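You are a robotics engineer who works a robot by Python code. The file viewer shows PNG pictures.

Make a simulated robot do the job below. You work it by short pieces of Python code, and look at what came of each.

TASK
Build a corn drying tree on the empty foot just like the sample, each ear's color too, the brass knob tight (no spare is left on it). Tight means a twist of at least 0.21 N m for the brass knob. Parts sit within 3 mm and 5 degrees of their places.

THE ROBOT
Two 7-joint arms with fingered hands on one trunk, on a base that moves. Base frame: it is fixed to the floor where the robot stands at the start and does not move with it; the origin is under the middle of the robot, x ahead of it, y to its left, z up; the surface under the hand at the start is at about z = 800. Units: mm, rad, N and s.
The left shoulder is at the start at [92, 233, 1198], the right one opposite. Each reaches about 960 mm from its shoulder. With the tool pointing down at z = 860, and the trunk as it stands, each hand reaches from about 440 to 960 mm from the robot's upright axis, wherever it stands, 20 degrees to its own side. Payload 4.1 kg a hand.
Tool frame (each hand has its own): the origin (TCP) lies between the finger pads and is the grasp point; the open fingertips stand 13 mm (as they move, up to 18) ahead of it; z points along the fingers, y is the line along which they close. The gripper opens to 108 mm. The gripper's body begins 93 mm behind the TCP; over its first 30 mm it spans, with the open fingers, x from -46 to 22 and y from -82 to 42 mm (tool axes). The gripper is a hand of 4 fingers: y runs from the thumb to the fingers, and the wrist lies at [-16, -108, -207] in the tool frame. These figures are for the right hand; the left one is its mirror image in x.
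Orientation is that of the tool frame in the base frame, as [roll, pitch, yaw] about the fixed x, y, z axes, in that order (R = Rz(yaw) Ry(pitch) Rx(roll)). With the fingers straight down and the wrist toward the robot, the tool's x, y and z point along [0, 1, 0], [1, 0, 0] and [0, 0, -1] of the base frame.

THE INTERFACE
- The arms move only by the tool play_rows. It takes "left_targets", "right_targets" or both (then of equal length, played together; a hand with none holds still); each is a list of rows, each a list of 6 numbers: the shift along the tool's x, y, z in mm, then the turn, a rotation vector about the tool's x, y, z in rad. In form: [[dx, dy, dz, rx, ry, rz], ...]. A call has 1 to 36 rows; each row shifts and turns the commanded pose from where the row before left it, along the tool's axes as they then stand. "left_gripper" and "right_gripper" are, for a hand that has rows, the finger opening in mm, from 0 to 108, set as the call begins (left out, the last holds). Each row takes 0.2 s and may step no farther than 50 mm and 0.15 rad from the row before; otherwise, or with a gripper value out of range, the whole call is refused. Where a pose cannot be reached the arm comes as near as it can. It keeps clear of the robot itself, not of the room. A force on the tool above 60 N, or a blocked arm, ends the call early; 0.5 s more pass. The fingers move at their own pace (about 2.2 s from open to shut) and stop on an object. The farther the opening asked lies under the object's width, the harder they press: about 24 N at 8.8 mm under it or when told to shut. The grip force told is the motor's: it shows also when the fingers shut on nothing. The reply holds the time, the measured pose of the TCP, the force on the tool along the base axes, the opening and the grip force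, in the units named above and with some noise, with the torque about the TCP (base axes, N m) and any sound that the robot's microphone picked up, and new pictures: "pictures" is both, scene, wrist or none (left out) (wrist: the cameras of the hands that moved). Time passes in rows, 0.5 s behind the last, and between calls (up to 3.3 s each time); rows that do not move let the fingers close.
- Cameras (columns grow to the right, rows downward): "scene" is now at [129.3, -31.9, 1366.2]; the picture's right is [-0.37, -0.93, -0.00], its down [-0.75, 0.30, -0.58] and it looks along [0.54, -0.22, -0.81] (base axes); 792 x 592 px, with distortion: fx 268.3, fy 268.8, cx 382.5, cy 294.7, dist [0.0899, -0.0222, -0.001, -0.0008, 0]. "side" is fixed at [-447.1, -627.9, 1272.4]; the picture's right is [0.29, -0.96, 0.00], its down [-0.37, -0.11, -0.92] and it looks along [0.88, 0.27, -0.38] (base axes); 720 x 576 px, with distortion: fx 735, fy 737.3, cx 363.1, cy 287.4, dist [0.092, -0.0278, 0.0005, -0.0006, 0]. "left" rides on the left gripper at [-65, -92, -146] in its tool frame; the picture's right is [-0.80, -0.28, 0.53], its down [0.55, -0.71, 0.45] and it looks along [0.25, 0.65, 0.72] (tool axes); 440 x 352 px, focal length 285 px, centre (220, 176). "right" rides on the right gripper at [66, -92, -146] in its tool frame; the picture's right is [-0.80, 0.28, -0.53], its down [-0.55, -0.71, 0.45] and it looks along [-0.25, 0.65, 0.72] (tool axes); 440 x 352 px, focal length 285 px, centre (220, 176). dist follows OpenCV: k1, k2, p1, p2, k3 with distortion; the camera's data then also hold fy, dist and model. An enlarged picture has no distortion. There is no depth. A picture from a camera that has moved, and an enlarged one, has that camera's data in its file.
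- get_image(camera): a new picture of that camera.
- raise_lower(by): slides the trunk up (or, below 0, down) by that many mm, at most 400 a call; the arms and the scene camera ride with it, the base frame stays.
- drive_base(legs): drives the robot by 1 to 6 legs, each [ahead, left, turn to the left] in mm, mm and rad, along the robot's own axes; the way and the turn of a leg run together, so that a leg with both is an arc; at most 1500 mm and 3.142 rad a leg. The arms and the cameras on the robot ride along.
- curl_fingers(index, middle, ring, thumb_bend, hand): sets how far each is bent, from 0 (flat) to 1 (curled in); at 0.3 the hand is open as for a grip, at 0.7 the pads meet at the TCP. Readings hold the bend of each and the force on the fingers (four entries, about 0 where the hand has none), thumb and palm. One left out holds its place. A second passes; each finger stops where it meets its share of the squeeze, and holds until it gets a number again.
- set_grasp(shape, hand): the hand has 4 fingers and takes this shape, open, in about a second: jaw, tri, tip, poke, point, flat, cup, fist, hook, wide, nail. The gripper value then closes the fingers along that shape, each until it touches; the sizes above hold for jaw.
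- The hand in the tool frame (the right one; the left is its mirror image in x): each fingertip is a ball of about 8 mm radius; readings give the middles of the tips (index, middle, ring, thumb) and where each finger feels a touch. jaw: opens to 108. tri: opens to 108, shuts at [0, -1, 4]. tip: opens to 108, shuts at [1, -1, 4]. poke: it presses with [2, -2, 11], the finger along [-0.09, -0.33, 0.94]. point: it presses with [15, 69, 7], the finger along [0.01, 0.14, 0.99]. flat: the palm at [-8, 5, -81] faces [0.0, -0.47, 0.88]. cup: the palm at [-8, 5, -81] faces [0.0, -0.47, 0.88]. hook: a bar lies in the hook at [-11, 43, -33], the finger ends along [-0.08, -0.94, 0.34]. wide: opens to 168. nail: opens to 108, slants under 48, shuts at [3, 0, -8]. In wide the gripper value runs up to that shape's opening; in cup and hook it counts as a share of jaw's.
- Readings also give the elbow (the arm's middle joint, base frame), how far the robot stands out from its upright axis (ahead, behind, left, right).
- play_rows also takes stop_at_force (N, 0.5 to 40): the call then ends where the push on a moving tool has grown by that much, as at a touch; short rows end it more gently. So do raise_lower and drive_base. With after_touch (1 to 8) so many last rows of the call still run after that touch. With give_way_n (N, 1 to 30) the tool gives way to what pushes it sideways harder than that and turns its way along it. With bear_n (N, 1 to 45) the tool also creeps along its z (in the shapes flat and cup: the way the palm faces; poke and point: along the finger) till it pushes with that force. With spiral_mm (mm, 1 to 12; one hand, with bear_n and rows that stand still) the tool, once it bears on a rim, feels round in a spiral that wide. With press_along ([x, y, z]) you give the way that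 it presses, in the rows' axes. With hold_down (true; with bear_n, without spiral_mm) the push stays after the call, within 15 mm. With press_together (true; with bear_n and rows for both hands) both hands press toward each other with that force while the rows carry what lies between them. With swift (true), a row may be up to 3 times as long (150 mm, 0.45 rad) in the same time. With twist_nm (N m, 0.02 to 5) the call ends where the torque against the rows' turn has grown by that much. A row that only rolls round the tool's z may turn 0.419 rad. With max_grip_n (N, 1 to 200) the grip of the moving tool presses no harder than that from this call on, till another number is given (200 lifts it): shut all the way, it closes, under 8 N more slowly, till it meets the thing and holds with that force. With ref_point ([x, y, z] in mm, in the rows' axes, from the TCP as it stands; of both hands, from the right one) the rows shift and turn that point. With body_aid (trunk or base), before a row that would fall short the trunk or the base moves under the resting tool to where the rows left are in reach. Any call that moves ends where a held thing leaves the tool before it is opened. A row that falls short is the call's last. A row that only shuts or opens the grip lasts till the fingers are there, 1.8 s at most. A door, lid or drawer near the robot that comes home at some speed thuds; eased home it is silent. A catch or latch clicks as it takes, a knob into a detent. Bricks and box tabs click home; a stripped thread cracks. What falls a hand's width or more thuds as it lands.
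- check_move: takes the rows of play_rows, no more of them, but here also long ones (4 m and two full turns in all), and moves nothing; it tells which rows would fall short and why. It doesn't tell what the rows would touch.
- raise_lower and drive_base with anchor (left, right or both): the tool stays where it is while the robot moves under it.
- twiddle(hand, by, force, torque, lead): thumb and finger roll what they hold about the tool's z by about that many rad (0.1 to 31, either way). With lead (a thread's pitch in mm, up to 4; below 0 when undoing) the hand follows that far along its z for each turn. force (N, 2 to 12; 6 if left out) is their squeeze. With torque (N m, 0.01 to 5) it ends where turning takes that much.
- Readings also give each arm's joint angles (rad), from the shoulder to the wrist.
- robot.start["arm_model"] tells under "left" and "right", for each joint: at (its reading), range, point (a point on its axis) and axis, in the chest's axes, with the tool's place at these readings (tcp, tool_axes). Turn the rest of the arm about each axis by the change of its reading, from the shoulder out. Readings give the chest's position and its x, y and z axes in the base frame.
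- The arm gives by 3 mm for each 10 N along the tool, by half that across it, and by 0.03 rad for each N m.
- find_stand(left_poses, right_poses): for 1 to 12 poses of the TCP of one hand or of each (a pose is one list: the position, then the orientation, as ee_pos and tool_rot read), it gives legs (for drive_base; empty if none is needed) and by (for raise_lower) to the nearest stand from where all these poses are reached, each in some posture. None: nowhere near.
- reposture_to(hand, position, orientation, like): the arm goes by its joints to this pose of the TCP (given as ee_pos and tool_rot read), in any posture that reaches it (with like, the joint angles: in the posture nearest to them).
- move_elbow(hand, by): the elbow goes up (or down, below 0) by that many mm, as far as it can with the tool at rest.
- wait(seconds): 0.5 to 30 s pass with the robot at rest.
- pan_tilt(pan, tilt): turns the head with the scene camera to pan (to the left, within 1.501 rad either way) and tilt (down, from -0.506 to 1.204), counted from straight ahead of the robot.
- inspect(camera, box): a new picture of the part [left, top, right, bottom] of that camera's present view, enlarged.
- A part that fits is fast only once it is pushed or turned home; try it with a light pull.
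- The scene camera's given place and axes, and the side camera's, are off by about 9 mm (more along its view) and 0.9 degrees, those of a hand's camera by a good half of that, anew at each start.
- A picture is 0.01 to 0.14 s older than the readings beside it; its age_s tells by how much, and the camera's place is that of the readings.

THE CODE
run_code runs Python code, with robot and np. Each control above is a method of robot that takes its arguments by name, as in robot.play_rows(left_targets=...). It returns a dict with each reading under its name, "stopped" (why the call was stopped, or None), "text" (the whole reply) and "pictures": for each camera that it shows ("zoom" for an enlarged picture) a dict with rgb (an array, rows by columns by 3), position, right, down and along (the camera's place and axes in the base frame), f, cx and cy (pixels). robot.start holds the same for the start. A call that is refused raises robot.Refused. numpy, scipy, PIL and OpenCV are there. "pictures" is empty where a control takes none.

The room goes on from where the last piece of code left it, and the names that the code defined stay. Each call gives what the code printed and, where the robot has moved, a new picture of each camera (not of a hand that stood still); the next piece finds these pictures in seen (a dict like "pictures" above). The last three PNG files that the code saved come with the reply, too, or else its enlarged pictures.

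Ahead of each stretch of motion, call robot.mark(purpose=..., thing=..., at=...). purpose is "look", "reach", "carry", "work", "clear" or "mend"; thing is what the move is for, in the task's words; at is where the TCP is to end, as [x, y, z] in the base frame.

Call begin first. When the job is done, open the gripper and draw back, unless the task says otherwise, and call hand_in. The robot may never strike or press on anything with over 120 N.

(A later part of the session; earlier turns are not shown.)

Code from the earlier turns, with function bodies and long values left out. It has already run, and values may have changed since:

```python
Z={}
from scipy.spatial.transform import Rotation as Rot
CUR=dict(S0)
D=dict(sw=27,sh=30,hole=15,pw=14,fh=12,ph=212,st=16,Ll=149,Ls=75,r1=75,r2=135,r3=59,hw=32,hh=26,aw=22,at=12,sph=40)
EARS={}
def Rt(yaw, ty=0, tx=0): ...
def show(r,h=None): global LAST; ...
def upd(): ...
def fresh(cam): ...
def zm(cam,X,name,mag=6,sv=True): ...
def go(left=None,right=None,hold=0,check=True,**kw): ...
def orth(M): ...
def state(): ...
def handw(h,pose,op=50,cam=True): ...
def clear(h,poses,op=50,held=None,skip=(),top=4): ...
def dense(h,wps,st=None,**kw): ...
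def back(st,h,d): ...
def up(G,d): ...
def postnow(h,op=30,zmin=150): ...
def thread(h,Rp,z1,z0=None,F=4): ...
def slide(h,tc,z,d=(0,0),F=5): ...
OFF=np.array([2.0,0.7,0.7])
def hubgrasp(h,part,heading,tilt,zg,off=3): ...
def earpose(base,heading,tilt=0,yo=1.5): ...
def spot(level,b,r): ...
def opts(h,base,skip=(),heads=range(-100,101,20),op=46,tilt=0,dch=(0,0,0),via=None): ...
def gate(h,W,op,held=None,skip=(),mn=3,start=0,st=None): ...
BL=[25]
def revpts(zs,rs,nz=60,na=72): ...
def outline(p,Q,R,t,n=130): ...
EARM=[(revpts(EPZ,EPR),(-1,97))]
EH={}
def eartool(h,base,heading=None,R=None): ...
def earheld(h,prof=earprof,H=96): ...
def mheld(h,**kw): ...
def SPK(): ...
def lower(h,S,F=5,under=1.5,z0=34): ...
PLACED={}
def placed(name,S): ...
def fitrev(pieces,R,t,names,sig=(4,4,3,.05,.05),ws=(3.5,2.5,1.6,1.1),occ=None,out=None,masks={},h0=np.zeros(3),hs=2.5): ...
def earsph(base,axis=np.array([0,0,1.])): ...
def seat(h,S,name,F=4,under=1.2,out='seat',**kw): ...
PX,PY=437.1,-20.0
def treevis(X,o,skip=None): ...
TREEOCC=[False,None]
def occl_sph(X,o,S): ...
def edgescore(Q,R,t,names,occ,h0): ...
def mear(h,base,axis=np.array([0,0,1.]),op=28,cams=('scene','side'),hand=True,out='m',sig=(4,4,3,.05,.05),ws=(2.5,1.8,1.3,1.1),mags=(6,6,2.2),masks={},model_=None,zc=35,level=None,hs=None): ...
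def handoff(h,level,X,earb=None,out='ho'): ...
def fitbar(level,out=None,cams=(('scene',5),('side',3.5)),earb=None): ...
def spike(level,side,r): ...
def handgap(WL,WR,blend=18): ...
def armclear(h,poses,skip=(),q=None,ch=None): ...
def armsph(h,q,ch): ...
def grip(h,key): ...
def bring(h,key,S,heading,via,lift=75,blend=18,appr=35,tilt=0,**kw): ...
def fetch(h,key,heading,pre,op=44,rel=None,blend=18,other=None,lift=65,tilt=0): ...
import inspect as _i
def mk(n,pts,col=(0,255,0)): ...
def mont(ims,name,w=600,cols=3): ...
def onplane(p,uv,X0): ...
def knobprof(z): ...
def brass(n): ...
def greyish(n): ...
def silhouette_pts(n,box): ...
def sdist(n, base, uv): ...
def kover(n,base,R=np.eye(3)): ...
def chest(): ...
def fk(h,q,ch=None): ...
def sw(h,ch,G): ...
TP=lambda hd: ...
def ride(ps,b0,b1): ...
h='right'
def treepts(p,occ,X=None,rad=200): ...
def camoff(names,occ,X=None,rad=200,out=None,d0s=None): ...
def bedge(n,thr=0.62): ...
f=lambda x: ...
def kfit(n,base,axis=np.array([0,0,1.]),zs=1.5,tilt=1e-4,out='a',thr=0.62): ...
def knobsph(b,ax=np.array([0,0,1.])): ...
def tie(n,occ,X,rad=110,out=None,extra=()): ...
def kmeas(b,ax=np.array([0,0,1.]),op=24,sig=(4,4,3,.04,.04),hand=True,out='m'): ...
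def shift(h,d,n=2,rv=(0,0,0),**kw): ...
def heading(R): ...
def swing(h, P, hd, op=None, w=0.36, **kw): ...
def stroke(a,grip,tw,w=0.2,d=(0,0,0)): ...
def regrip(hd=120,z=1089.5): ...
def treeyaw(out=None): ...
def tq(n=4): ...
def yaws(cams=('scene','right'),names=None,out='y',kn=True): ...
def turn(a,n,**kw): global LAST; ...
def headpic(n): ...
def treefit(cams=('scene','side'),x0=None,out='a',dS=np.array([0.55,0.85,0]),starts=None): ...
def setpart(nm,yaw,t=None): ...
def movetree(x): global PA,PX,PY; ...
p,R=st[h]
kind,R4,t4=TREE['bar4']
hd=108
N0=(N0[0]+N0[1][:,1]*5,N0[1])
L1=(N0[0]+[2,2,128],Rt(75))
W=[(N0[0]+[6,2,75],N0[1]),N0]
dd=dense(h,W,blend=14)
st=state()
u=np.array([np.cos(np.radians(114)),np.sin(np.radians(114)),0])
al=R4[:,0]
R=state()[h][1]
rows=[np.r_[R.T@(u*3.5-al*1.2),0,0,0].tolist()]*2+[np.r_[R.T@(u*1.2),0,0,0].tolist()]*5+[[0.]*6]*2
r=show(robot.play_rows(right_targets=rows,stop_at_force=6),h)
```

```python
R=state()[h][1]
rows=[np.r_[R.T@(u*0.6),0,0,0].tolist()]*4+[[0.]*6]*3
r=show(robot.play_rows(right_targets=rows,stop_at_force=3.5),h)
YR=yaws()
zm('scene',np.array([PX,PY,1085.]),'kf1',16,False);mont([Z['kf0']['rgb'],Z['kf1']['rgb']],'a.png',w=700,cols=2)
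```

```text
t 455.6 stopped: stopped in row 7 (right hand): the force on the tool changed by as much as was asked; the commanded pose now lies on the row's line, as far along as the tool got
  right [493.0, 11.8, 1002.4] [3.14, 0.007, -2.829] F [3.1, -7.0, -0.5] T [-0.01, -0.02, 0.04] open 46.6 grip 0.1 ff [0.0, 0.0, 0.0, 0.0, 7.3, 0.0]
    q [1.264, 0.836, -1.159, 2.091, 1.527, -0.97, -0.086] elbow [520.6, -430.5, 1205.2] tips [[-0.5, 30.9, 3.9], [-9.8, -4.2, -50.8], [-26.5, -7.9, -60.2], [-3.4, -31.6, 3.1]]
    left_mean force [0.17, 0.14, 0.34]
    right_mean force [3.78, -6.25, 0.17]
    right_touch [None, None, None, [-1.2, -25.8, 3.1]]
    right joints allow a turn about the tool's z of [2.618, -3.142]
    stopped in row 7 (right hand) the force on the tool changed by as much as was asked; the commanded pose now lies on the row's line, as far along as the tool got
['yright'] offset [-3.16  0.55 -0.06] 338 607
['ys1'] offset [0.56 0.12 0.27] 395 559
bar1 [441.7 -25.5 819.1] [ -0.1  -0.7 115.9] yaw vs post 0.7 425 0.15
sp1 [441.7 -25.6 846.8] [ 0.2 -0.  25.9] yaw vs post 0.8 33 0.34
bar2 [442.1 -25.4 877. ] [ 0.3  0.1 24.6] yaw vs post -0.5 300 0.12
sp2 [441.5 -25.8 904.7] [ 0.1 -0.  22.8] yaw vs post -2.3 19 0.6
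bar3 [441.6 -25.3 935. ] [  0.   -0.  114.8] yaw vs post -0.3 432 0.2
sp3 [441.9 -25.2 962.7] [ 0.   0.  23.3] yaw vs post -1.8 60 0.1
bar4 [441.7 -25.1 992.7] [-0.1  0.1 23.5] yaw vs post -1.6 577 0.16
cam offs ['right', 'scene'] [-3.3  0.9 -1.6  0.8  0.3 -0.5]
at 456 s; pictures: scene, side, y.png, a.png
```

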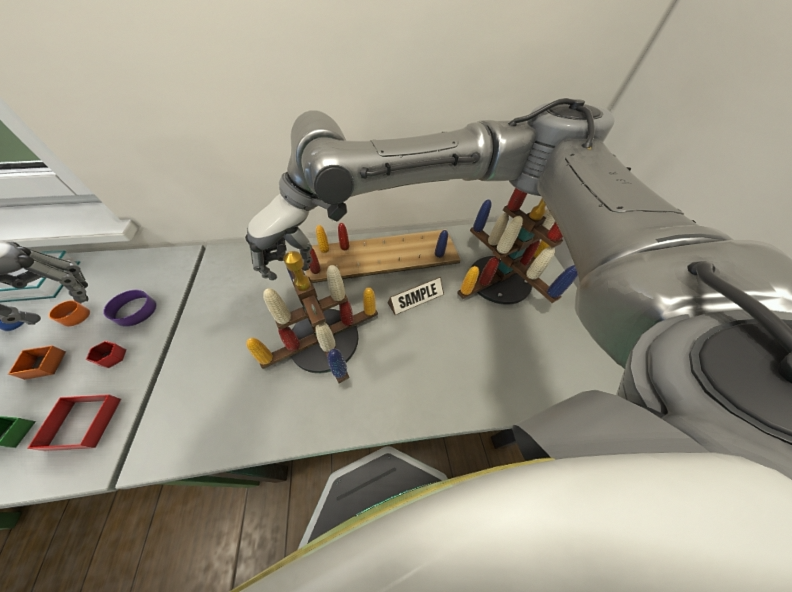

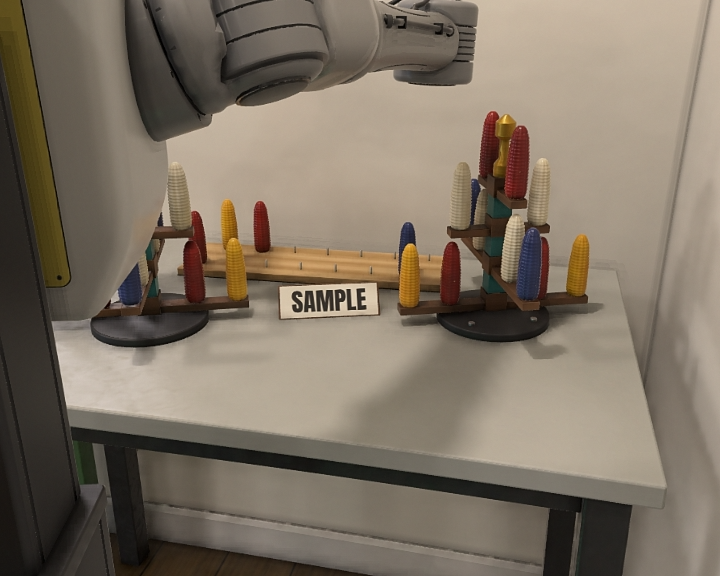

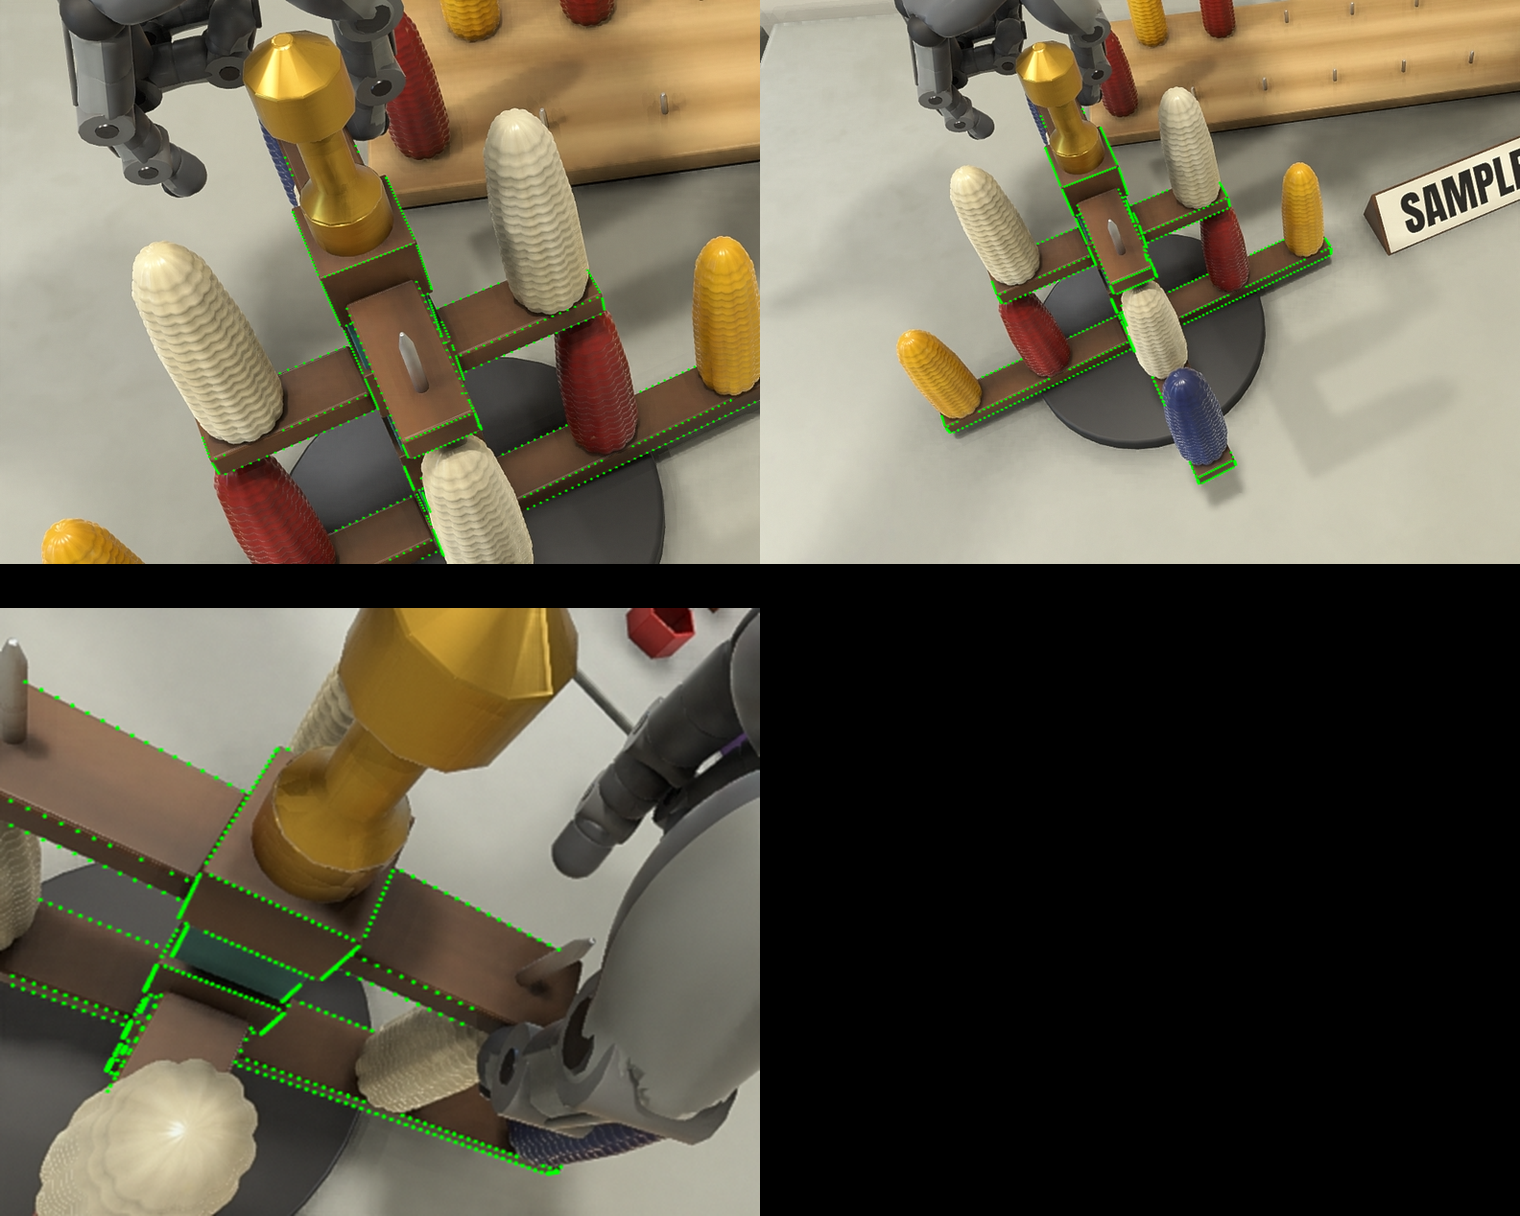

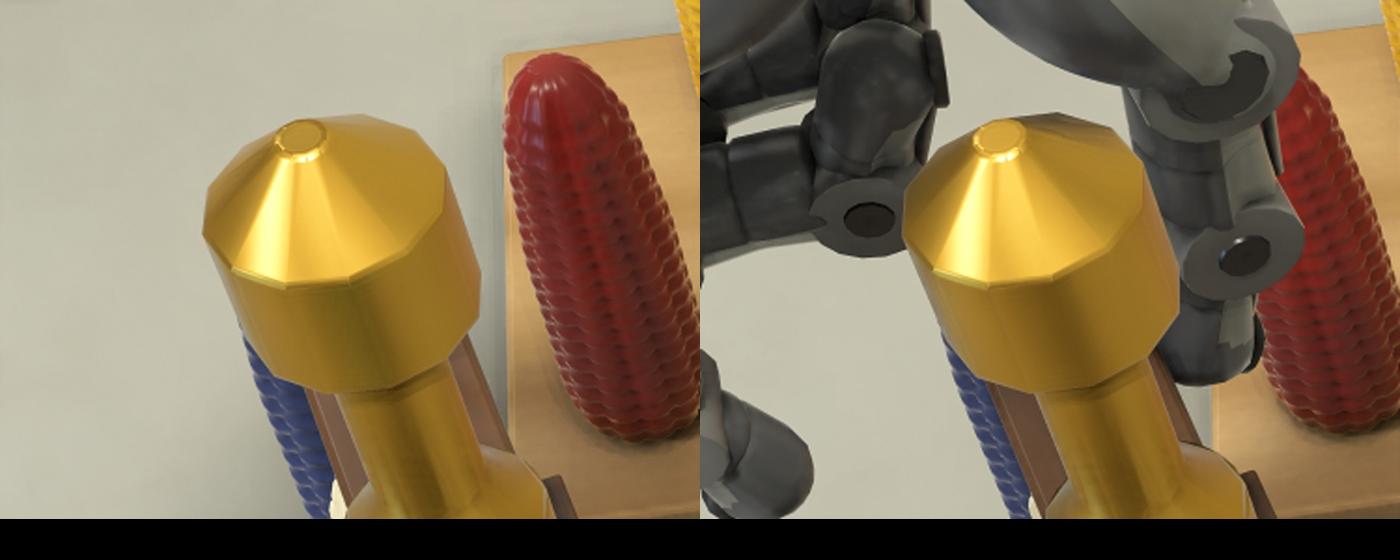

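```python
r=show(robot.wait(seconds=0.8),h)
st=state();p,R=st[h]
setpart('bar4',24.0,[441.65,-25.2,992.75]);setpart('bar3',114.8);setpart('bar2',24.6);setpart('bar1',115.8)
W=[(p-u*10+al*3,R),(p-u*10+al*12+[0,0,40],R),(p+[45,5,75],Rt(104))];BL[0]=5
gate(h,W,48,skip=('Tbar4',))
robot.mark(purpose='clear',thing='short bar',at=W[-1][0].tolist())
r=go(right=W,blend=5,start_v=4);assert not r['stopped']
YR=yaws()
zm('scene',np.array([PX,PY,1085.]),'kf1',16,False);mont([Z['kf0']['rgb'],Z['kf1']['rgb']],'a.png',w=700,cols=2)
```

```text
t 456.4 stopped: None
  right [493.0, 11.8, 1002.2] [3.14, 0.007, -2.829] F [3.5, -6.0, -0.6] T [0.0, -0.04, 0.02] open 47.3 grip 0.0 ff [0.0, 0.1, 0.1, 0.1, 7.1, 0.0]
    q [1.264, 0.838, -1.159, 2.091, 1.525, -0.969, -0.086] elbow [519.3, -433.8, 1203.3] tips [[-0.5, 30.9, 3.9], [-9.8, -4.2, -50.8], [-26.5, -7.9, -60.2], [-3.4, -31.6, 3.1]]
    left_mean force [-0.27, -0.23, 0.06]
    right_mean force [3.22, -6.41, -0.61]
    right_touch [None, None, None, [-2.0, -26.6, 3.6]]
[(('hand', 'Ef68'), (16.2, 0)), (('hand', 'Tknob'), (26.8, 0)), (('hand', 'El58'), (37.4, 0)), (('hand', 'Er58'), (40.1, 0))] ([('sample', (75, 0)), ('Tknob', (77, 0)), ('Er58', (105, 0))], 'margin', np.float64(0.43), 'err', np.float64(0.0), 'end q', array([ 1.38,  0.85, -1.08,  1.96,  1.7 , -1.06, -0.12]), 'elbow', array([ 528., -421., 1245.]))
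6 rows
t 457.9 stopped: None
  right [536.5, 20.1, 1078.4] [3.138, 0.001, -2.896] F [0.0, -0.1, 0.8] T [0.01, 0.02, 0.0] open 47.7 grip 0.1 ff [0.0, 0.1, 0.0, 0.0, 0.0, 0.0]
    q [1.375, 0.85, -1.068, 1.962, 1.691, -1.061, -0.119] elbow [523.9, -421.8, 1245.5] tips [[-0.5, 30.9, 3.9], [-9.8, -4.2, -50.8], [-26.5, -7.9, -60.2], [-3.4, -31.6, 3.1]]
    right joints allow a turn about the tool's z of [3.491, -2.967]
['yright'] offset [-2.46  1.49 -1.43] 331 742
['ys1'] offset [0.32 0.32 0.13] 489 649
bar1 [441.8 -26.  819.1] [ -0.1  -1.2 116.1] yaw vs post 1.0 442 0.17
sp1 [441.8 -25.4 846.8] [ 0.1  0.  26.5] yaw vs post 1.4 41 0.41
bar2 [441.8 -25.6 877.1] [-0.1  0.3 24.7] yaw vs post -0.4 340 0.18
sp2 [441.9 -25.  904.7] [-0.1  0.1 24.5] yaw vs post -0.6 43 0.05
bar3 [441.7 -25.4 934.9] [ -0.2   0.  114.7] yaw vs post -0.5 435 0.21
sp3 [441.7 -25.5 962.7] [ 0.1  0.1 27. ] yaw vs post 1.8 60 0.1
bar4 [441.7 -25.  992.6] [ 0.3  0.1 22.6] yaw vs post -2.5 657 0.18
cam offs ['right', 'scene'] [-2.8  1.3 -0.7  0.7  0.4 -0.2]
at 458 s; pictures: scene, right, side, y.png, a.png
```

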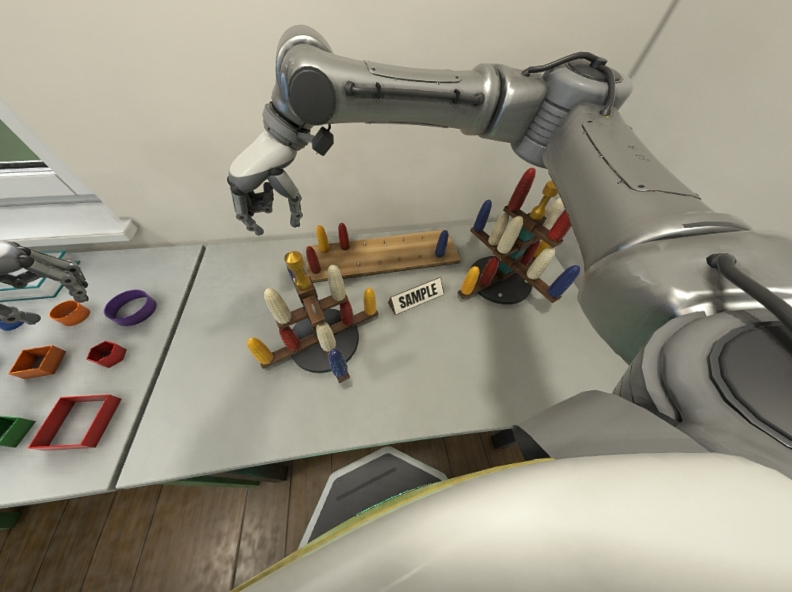

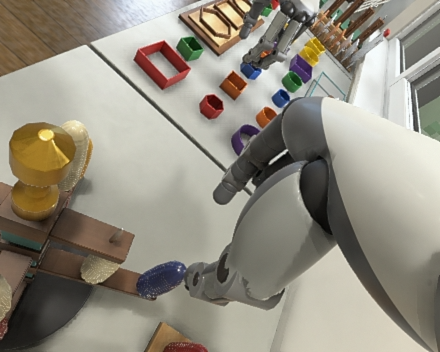

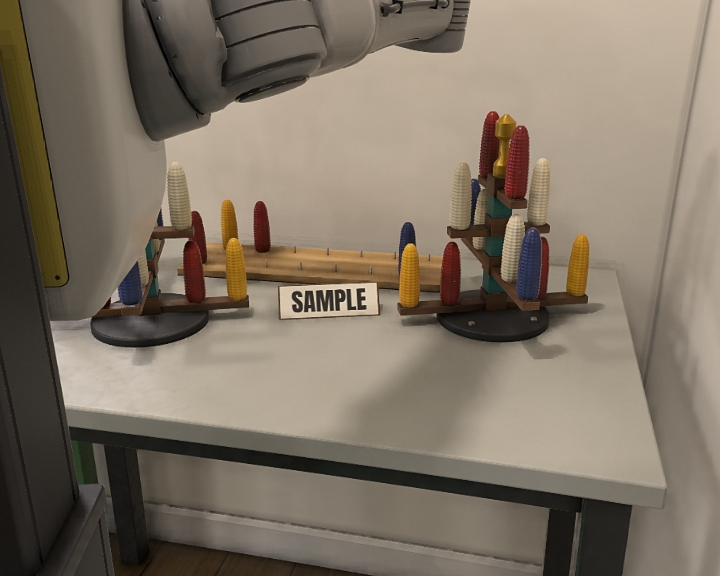

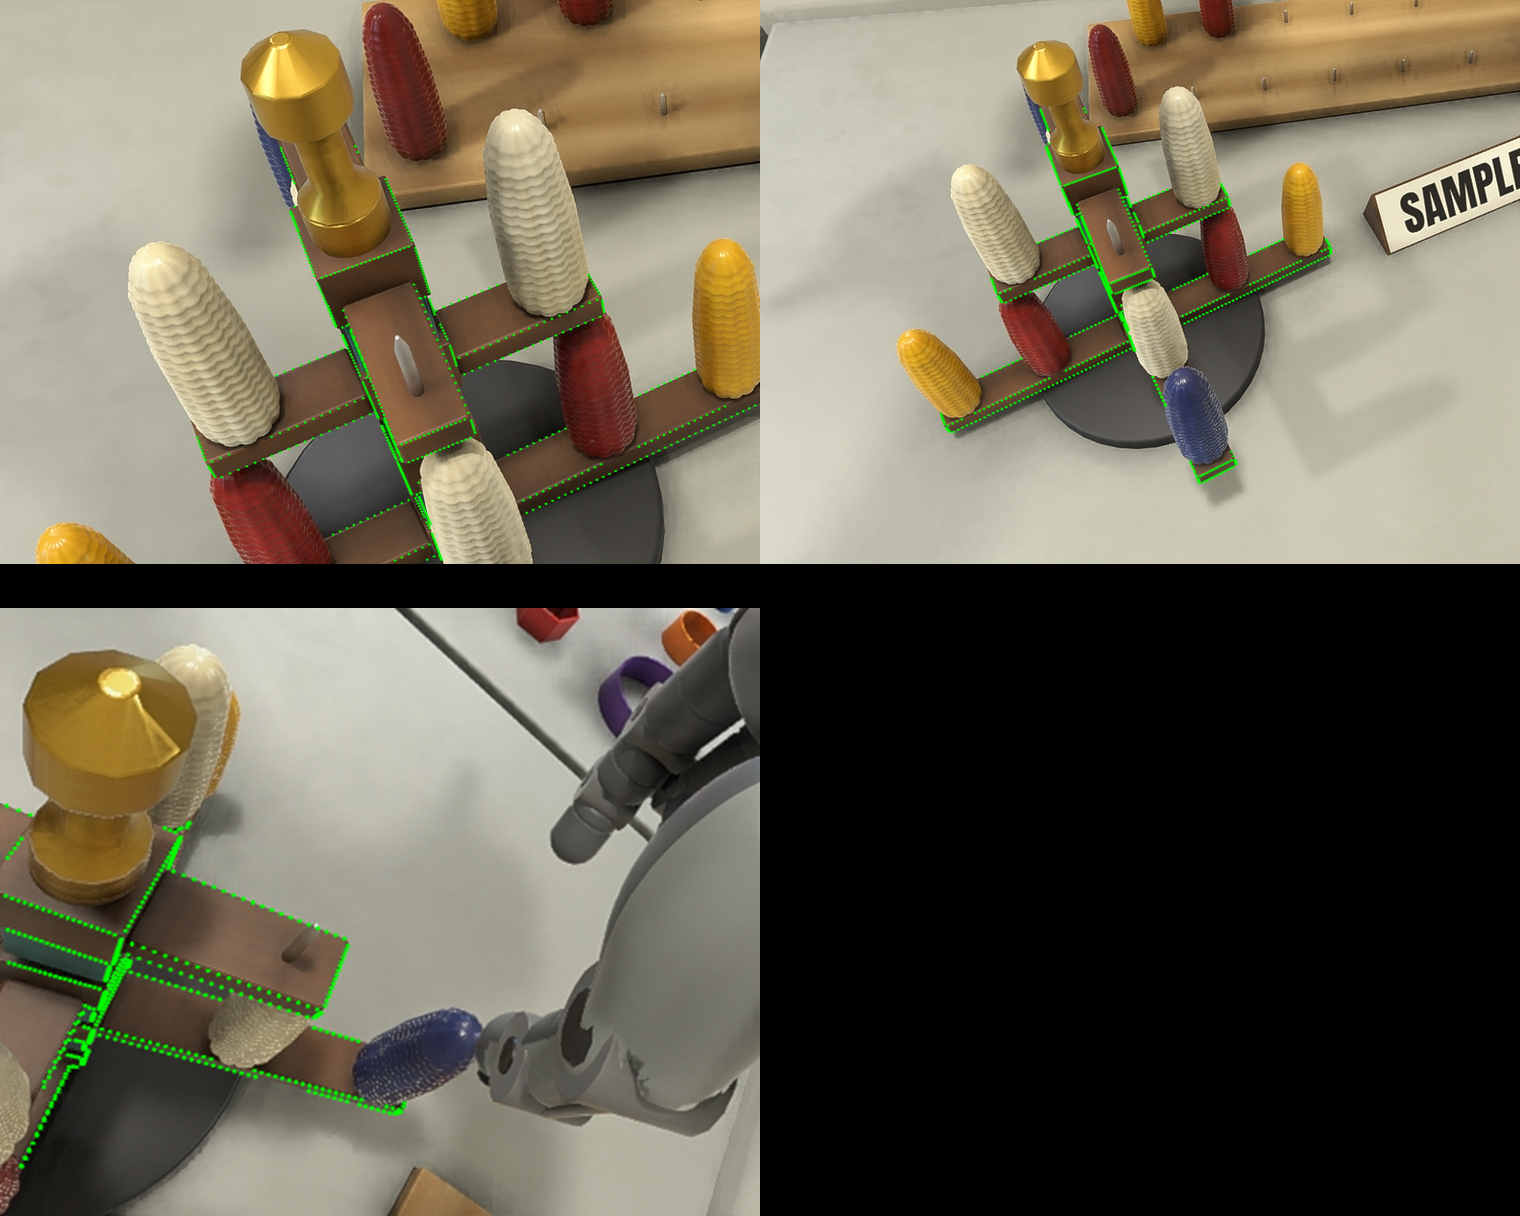

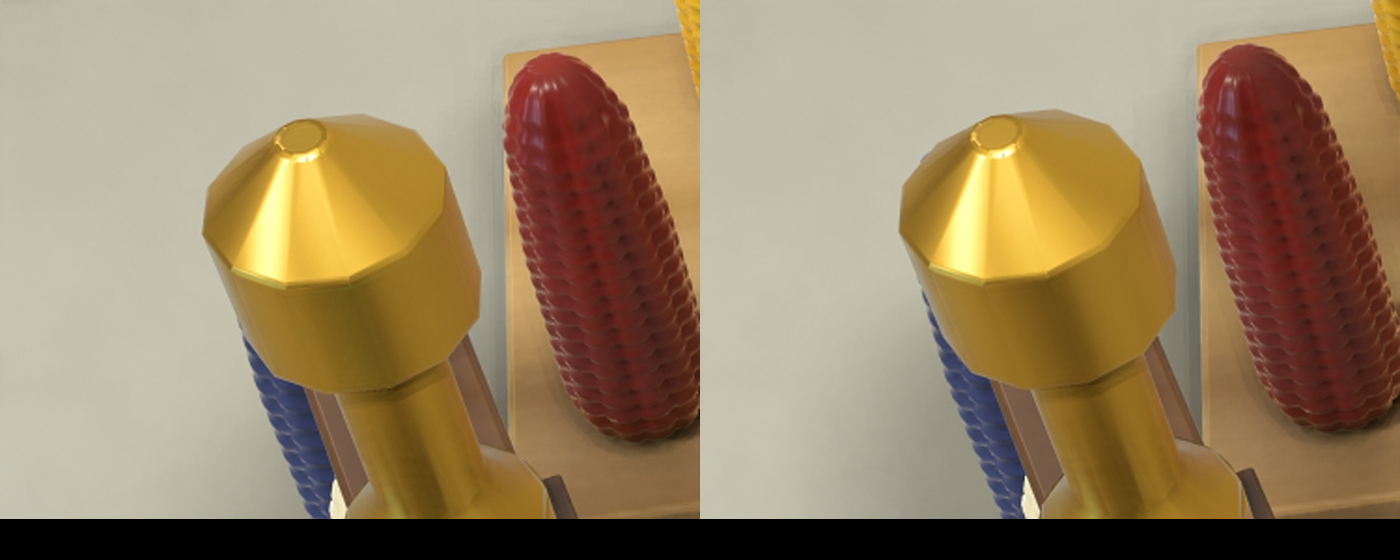

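```python
setpart('bar4',22.6,[441.65,-25.15,992.7]);setpart('bar3',114.7);setpart('bar2',24.6);setpart('bar1',115.9)
Sf=spike(3,1,D['r3']);Sn=spike(3,-1,D['r3']);print(Sf,Sn)
for hd in(100,108,115,122):
    G=earpose(Sn,hd);print(hd,clear(h,[up(G,z) for z in(60,40,30,20,10,0)],42,top=2),clear(h,[up(G,z) for z in(60,40,30,20,10,0)],26,top=1))
G=earpose(EARS['F0red'],95);pre=[((640,12,1040),Rt(98))];BL[0]=18
gate(h,pre+[up(G,65),G],44,skip=('F0red',),mn=5)
print(clear(h,[state()[h]],108))
robot.mark(purpose='reach',thing='red ear',at=G[0].tolist())
r=show(robot.set_grasp(shape='tri',hand='right'),h)
fetch(h,'F0red',95,pre,op=44)
```

```text
[ 495.     -2.94 1003.7 ] [ 388.3   -47.36 1003.7 ]
100 [(('hand', 'Tknob'), (9.5, 5)), (('hand', 'Tbar4'), (28.7, 5))] [(('hand', 'Tknob'), (9.5, 5))]
108 [(('hand', 'Tknob'), (11.9, 5)), (('hand', 'Tbar4'), (28.5, 5))] [(('hand', 'Tknob'), (11.9, 5))]
115 [(('hand', 'Tknob'), (13.2, 5)), (('hand', 'Tbar4'), (28.3, 5))] [(('hand', 'Tknob'), (13.2, 5))]
122 [(('hand', 'Tknob'), (13.9, 5)), (('hand', 'Tbar4'), (28.2, 5))] [(('hand', 'Tknob'), (13.9, 5))]
[(('hand', 'B0yellow'), (45.7, 34)), (('hand', 'Ef130'), (55.1, 34)), (('hand', 'Tbar2'), (57.0, 32)), (('hand', 'Tbar4'), (57.3, 0))] ([('sample', (58, 17)), ('B1red', (112, 17)), ('Er58', (120, 17))], 'margin', np.float64(0.57), 'err', np.float64(0.0), 'end q', array([ 1.14,  0.69, -1.19,  1.52,  1.56, -0.88, -0.4 ]), 'elbow', array([ 518., -394., 1135.]))
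[(('hand', 'Tbar4'), (67.6, 0)), (('hand', 'Er58'), (84.7, 0)), (('hand', 'Tknob'), (85.0, 0)), (('hand', 'El58'), (97.4, 0))]
t 458.8 stopped: None
  right [536.2, 20.2, 1078.1] [3.138, 0.0, -2.895] F [0.2, -0.1, -0.7] T [-0.02, -0.01, -0.02] open 102.2 grip 0.0 ff [0.1, 0.0, 0.0, 0.0, 0.1, 0.1]
    q [1.374, 0.848, -1.068, 1.963, 1.689, -1.059, -0.119] elbow [523.9, -421.8, 1245.5] tips [[8.7, 59.8, 4.3], [-9.6, 54.8, 4.4], [-26.5, -7.9, -60.2], [-7.1, -60.6, 2.0]]
[(('hand', 'B0yellow'), (45.7, 34)), (('hand', 'Ef130'), (55.1, 34)), (('hand', 'Tbar4'), (57.0, 0)), (('hand', 'Tbar2'), (57.0, 32))] ([('sample', (58, 17)), ('B1red', (112, 17)), ('Er58', (120, 17))], 'margin', np.float64(0.57), 'err', np.float64(0.0), 'end q', array([ 1.14,  0.69, -1.19,  1.52,  1.56, -0.88, -0.4 ]), 'elbow', array([ 518., -394., 1135.]))
11 rows
t 461.4 stopped: None
  right [656.2, 10.0, 876.9] [-3.137, 0.002, -3.052] F [-0.7, -0.1, -0.7] T [0.03, 0.0, -0.02] open 43.5 grip 0.0 ff [0.0, 0.0, 0.0, 0.0, 0.1, 0.0]
    q [1.141, 0.689, -1.189, 1.515, 1.552, -0.88, -0.408] elbow [512.8, -394.4, 1140.5] tips [[8.4, 28.8, 3.4], [-9.4, 30.2, 4.2], [-26.5, -7.9, -60.2], [-1.5, -30.2, 3.0]]
    right joints allow a turn about the tool's z of [3.491, -1.222]
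reach error [ 0.87 -1.64 -0.38]
t 462.9 stopped: None
  right [656.0, 10.1, 877.4] [-3.137, 0.004, -3.052] F [-0.1, 0.7, 0.7] T [0.01, 0.01, 0.02] open 19.3 grip 5.7 ff [4.0, 0.7, 0.0, 0.0, 4.6, 0.1]
    q [1.141, 0.689, -1.189, 1.517, 1.55, -0.88, -0.407] elbow [512.8, -394.4, 1140.5] tips [[10.2, 17.0, 4.6], [-10.3, 15.6, 4.8], [-27.0, -7.6, -60.8], [-0.6, -20.3, 2.8]]
    left_mean force [0.04, -0.06, -0.01]
    right_mean force [-0.04, 0.18, 0.08]
    right_touch [[8.0, 11.3, 4.5], [-4.2, 10.1, 4.1], None, [1.2, -12.4, 4.1]]
    right joints allow a turn about the tool's z of [3.491, -1.222]
at 463 s; pictures: scene, right, side
```

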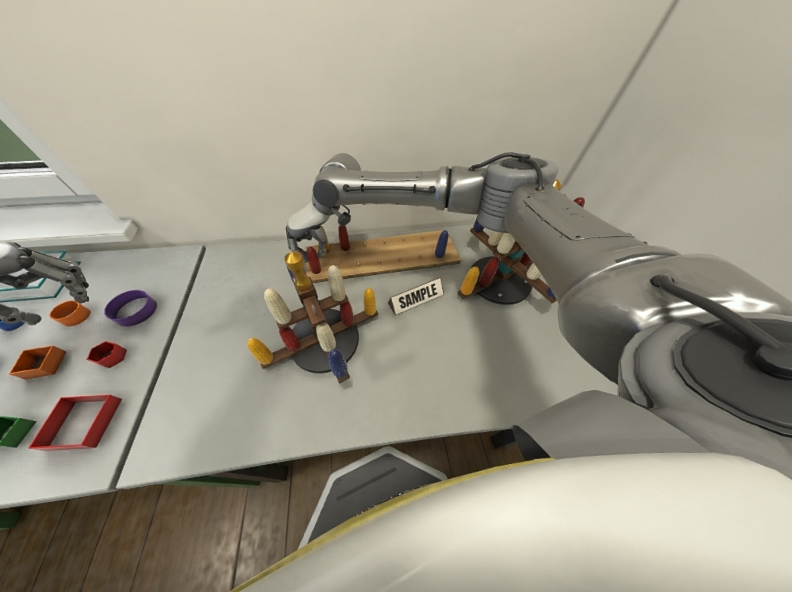

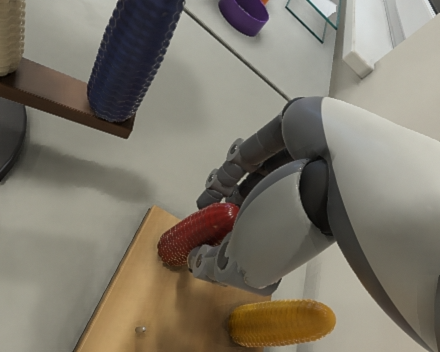

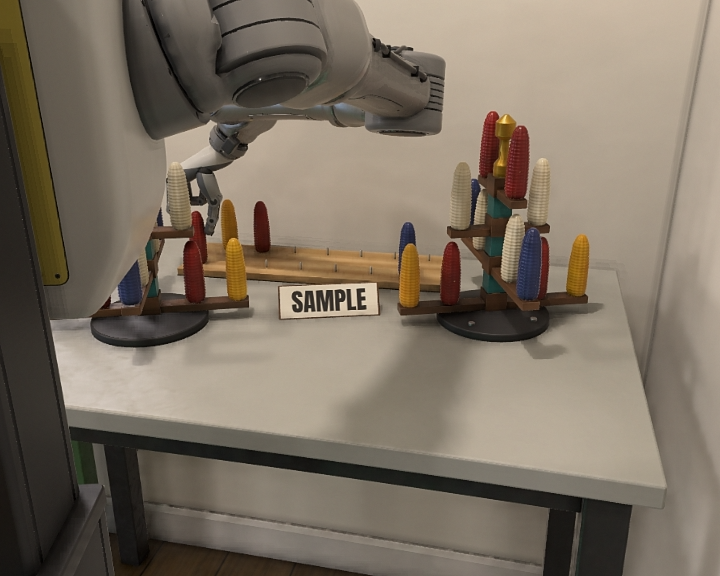

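```python
def emeas(b=None,ax=None,op=26,out='m',sig=(4,4,3,.05,.05)):
    st=state();fresh('scene');p,R=st[h]
    if b is None:b=p+R@EH[h][0];ax=R@EH[h][1]
    zm('scene',b+[0,0,15],'mscene',6,False);zm('right',b+[0,0,10],'mh',1.8,False);names=['mscene','mh']
    oh=handw('right',st['right'],op,False)+[0,0,0,2];oe=np.concatenate([earsph(e) for e in PLACED.values()]+[knobsph(np.array([PX,PY,1020.]))])
    for n in names:tie(n,np.r_[oh,oe,earsph(b,ax)],np.array([PX,PY,1000.]),rad=100,out=None)
    Rr=Rot.from_rotvec(np.cross([0,0,1],ax)).as_matrix();occ=np.r_[oh-[0,0,0,1],oe]
    TREEOCC[:]=[True,None]
    try:
        Qs=EARM[0][0][::5];g=[np.array([a,b_,c_]) for a in(-4,-2,0,2,4) for b_ in(-4,-2,0,2,4) for c_ in(-2,0,2)]
        s=[edgescore(Qs,Rr,b+d,names,occ,0) for d in g];b0=b+g[int(np.argmax(s))]
        Rc,tc,info=fitrev(EARM,Rr,b0,names,sig=sig,ws=(2.5,1.8,1.3,1.1),occ=occ,out=out,hs=0.2)
    finally:TREEOCC[:]=[False,None]
    EH[h]=(R.T@(tc-p),R.T@Rc[:,2]);print('ear',tc,'start',b0-b,'lean',np.degrees(Rc[:2,2]),info,'in hand',EH[h][0]);return tc,Rc[:,2],st
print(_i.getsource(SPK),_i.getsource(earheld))
S=Sn;st=state();H1=eartool(h,S+[0,0,39]-OFF,R=Rt(113))
W=[up(st[h],75),((620,-30,1090),Rt(100)),((500,-95,1150),Rt(108)),((415,-85,1150),Rt(113)),up(H1,25),H1];BL[0]=18
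dd=dense(h,W,blend=18);print(clear(h,dd[6:-6],28,earheld(h)))
gate(h,W,28,earheld(h),start=2,mn=5)
robot.mark(purpose='carry',thing='red ear',at=H1[0].tolist())
r=go(right=W,blend=18);assert not r['stopped']
upd();p,R=state()[h];tc,ax,st=emeas(p+R@EH[h][0]+OFF,R@EH[h][1]);print('to spike',S+[0,0,38]-tc)
```

```text
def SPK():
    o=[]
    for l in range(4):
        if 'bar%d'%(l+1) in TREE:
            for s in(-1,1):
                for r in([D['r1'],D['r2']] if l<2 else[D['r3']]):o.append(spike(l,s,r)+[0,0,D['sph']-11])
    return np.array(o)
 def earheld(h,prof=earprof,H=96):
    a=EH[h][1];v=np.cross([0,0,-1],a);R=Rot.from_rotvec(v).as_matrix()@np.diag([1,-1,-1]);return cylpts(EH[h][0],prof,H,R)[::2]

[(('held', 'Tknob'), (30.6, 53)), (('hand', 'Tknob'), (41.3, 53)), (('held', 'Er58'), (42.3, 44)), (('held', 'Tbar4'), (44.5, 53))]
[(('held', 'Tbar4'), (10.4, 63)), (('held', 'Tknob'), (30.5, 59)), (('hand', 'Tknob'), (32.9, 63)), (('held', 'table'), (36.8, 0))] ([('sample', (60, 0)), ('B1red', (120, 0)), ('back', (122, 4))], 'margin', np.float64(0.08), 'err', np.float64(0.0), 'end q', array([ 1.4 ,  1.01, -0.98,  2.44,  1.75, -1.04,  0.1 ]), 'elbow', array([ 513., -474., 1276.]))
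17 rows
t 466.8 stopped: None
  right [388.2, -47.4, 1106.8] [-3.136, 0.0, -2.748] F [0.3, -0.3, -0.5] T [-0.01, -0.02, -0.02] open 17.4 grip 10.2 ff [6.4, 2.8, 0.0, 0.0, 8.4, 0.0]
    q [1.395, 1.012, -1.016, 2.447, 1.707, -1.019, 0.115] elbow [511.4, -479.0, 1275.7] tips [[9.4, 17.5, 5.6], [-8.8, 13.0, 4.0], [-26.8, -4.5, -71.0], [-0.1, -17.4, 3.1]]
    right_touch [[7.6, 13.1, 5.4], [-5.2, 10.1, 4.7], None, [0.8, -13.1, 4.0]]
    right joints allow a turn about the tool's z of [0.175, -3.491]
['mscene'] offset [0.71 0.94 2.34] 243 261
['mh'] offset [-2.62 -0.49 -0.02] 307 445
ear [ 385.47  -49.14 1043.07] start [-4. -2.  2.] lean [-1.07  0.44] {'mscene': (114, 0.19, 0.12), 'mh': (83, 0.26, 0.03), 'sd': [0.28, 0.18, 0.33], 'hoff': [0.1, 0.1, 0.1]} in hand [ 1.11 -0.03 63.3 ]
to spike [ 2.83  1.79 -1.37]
at 467 s; pictures: scene, right, side, m.png
```

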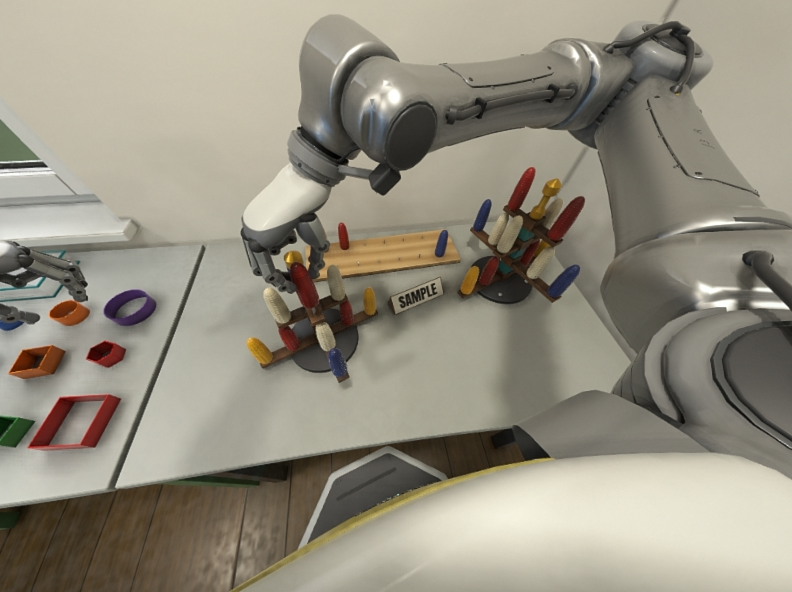

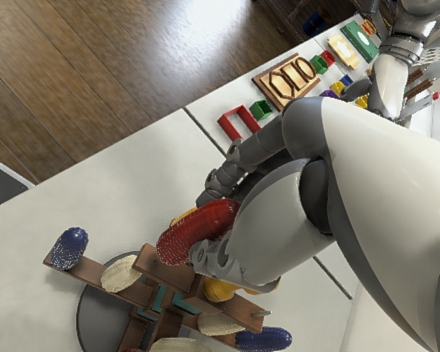

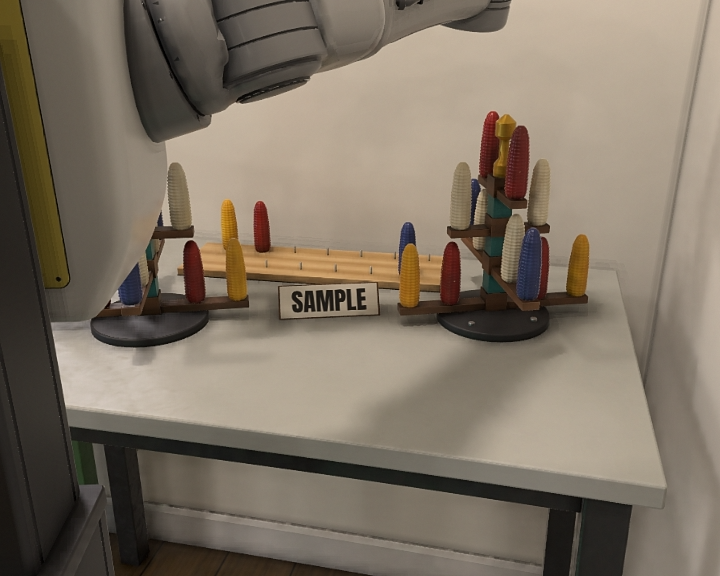

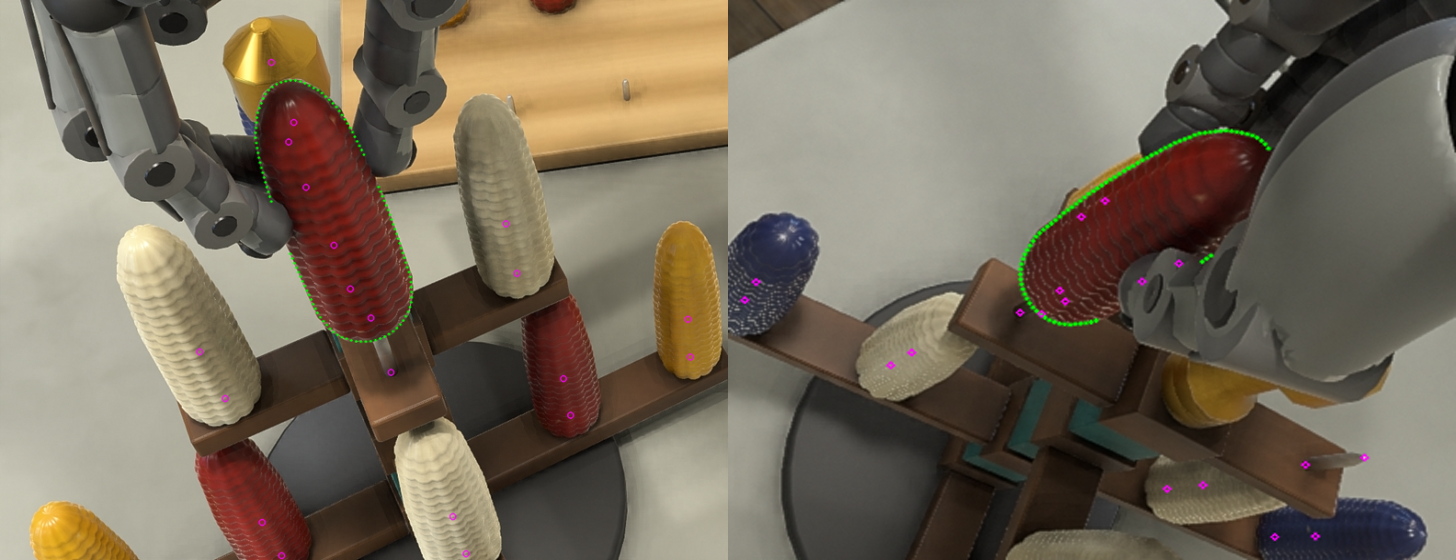

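```python
def emeas(b=None,ax=None,op=26,out='m',sig=(4,4,3,.05,.05)):
    st=state();fresh('scene');p,R=st[h]
    if b is None:b=p+R@EH[h][0];ax=R@EH[h][1]
    zm('scene',b+[0,0,15],'mscene',6,False);zm('right',b+[0,0,10],'mh',1.8,False);names=['mscene','mh']
    zm('scene',np.array([PX,PY,920.]),'ts',3.5,False);Z['hw']=dict(CUR['right'])
    oh=handw('right',st['right'],op,False)+[0,0,0,2];oe=np.concatenate([earsph(e) for e in PLACED.values()]+[knobsph(np.array([PX,PY,1020.]))])
    oc=np.r_[oh,oe,earsph(b,ax)];X=np.array([PX,PY,985.])
    for n,e,d0,rad in(('mscene','ts',[np.array([.7,.4,-.2])],230),('mh','hw',None,110)):
        d=camoff([n,e],oc,X,rad,out='o'+n,d0s=d0);Z[n]['position']=np.array(Z[n]['position'])-d
    Rr=Rot.from_rotvec(np.cross([0,0,1],ax)).as_matrix();occ=np.r_[oh-[0,0,0,1],oe]
    TREEOCC[:]=[True,None]
    try:
        Qs=EARM[0][0][::5];g=[np.array([a,b_,c_]) for a in(-4,-2,0,2,4) for b_ in(-4,-2,0,2,4) for c_ in(-2,0,2)]
        s=[edgescore(Qs,Rr,b+d,names,occ,0) for d in g];b0=b+g[int(np.argmax(s))]
        Rc,tc,info=fitrev(EARM,Rr,b0,names,sig=sig,ws=(2.5,1.8,1.3,1.1),occ=occ,out=out,hs=0.2)
    finally:TREEOCC[:]=[False,None]
    EH[h]=(R.T@(tc-p),R.T@Rc[:,2]);print('ear',tc,'start',b0-b,'lean',np.degrees(Rc[:2,2]),info,'in hand',EH[h][0],'tcp',p);return tc,Rc[:,2],st
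tc,ax,st=emeas();print('to spike',S+[0,0,38]-tc)
```

```text
['mscene', 'ts'] offset [0.64 0.81 2.43] 800 637
['mh', 'hw'] offset [-2.79 -0.64  0.13] 635 516
ear [ 385.67  -48.94 1042.84] start [0. 0. 0.] lean [-1.07  0.42] {'mscene': (115, 0.19, 0.11), 'mh': (81, 0.27, -0.03), 'sd': [0.27, 0.18, 0.33], 'hoff': [0.0, 0.1, 0.1]} in hand [ 0.85  0.08 63.53] tcp [ 386.37  -48.24 1106.37]
to spike [ 2.63  1.59 -1.14]
at 467 s; pictures: omscene.png, omh.png, m.png
```

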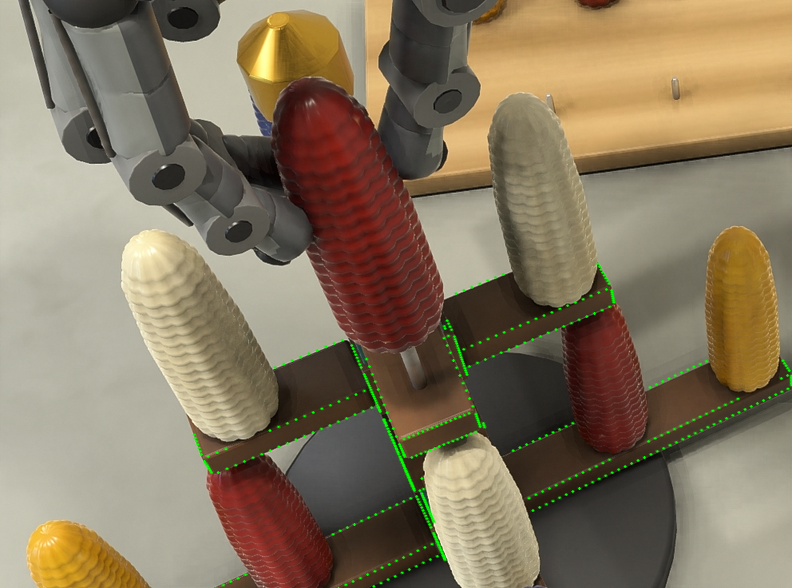

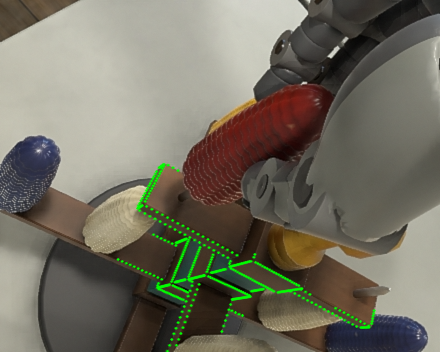

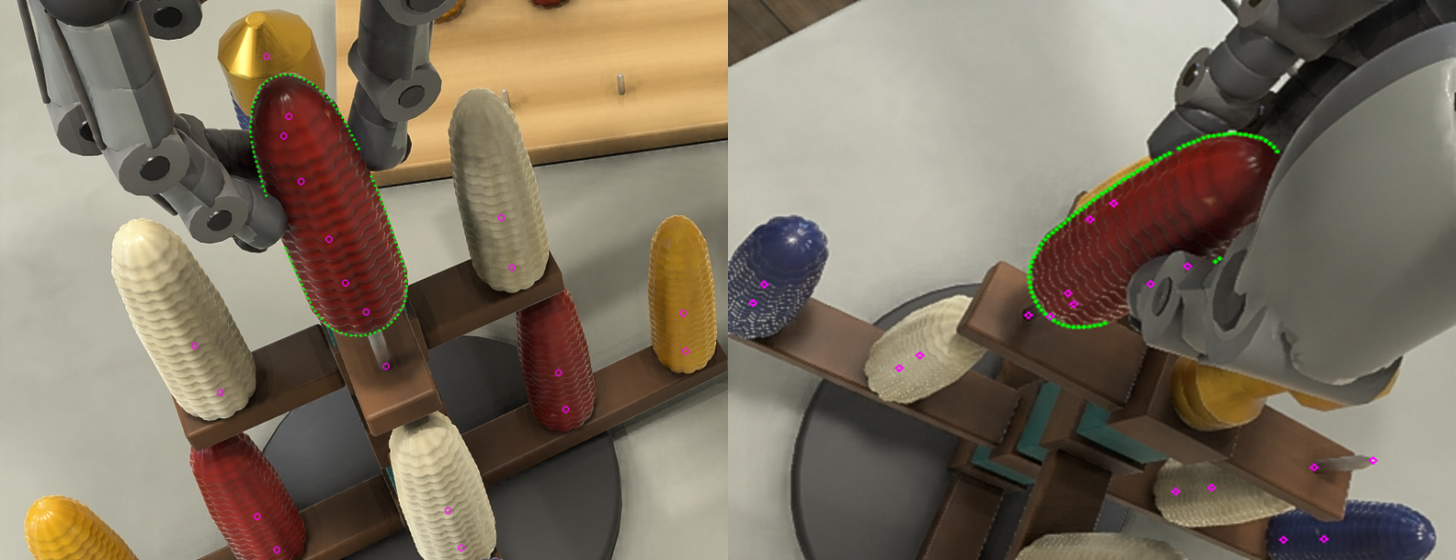

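```python
r=lower(h,S,F=3.5,under=2)
upd();tc,ax,st=emeas();print('seat error',tc-S)
```

```text
14 rows
t 469.9 stopped: stopped in row 13 (right hand): the force on the tool changed by as much as was asked; the commanded pose now lies on the row's line, as far along as the tool got
  right [391.1, -44.3, 1067.4] [3.134, -0.015, -2.746] F [-0.8, 0.1, 0.6] T [-0.04, 0.01, -0.01] open 17.1 grip 9.9 ff [7.2, 2.6, 0.1, 0.0, 9.0, 0.0]
    q [1.312, 0.993, -1.066, 2.442, 1.614, -0.988, 0.089] elbow [509.8, -476.9, 1244.4] tips [[9.4, 17.4, 4.7], [-8.8, 13.0, 4.0], [-26.8, -4.5, -71.0], [-0.1, -17.4, 3.1]]
    right_touch [[7.5, 12.8, 4.2], [-4.3, 9.9, 5.1], None, [0.6, -13.5, 4.0]]
    right joints allow a turn about the tool's z of [0.175, -3.491]
    stopped in row 13 (right hand) the force on the tool changed by as much as was asked; the commanded pose now lies on the row's line, as far along as the tool got
['mscene', 'ts'] offset [0.6  0.3  0.13] 789 612
['mh', 'hw'] offset [-3.27  0.58 -1.36] 543 442
ear [ 388.66  -47.15 1004.37] start [ 0. -2.  2.] lean [0.52 0.82] {'mscene': (114, 0.2, 0.23), 'mh': (79, 0.2, 0.07), 'sd': [0.26, 0.19, 0.34], 'hoff': [0.0, 0.0, 0.0]} in hand [ 1.73 -1.78 61.91] tcp [ 390.57  -44.92 1066.27]
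seat error [0.36 0.21 0.67]
at 470 s; pictures: scene, right, side, omscene.png, omh.png, m.png
```

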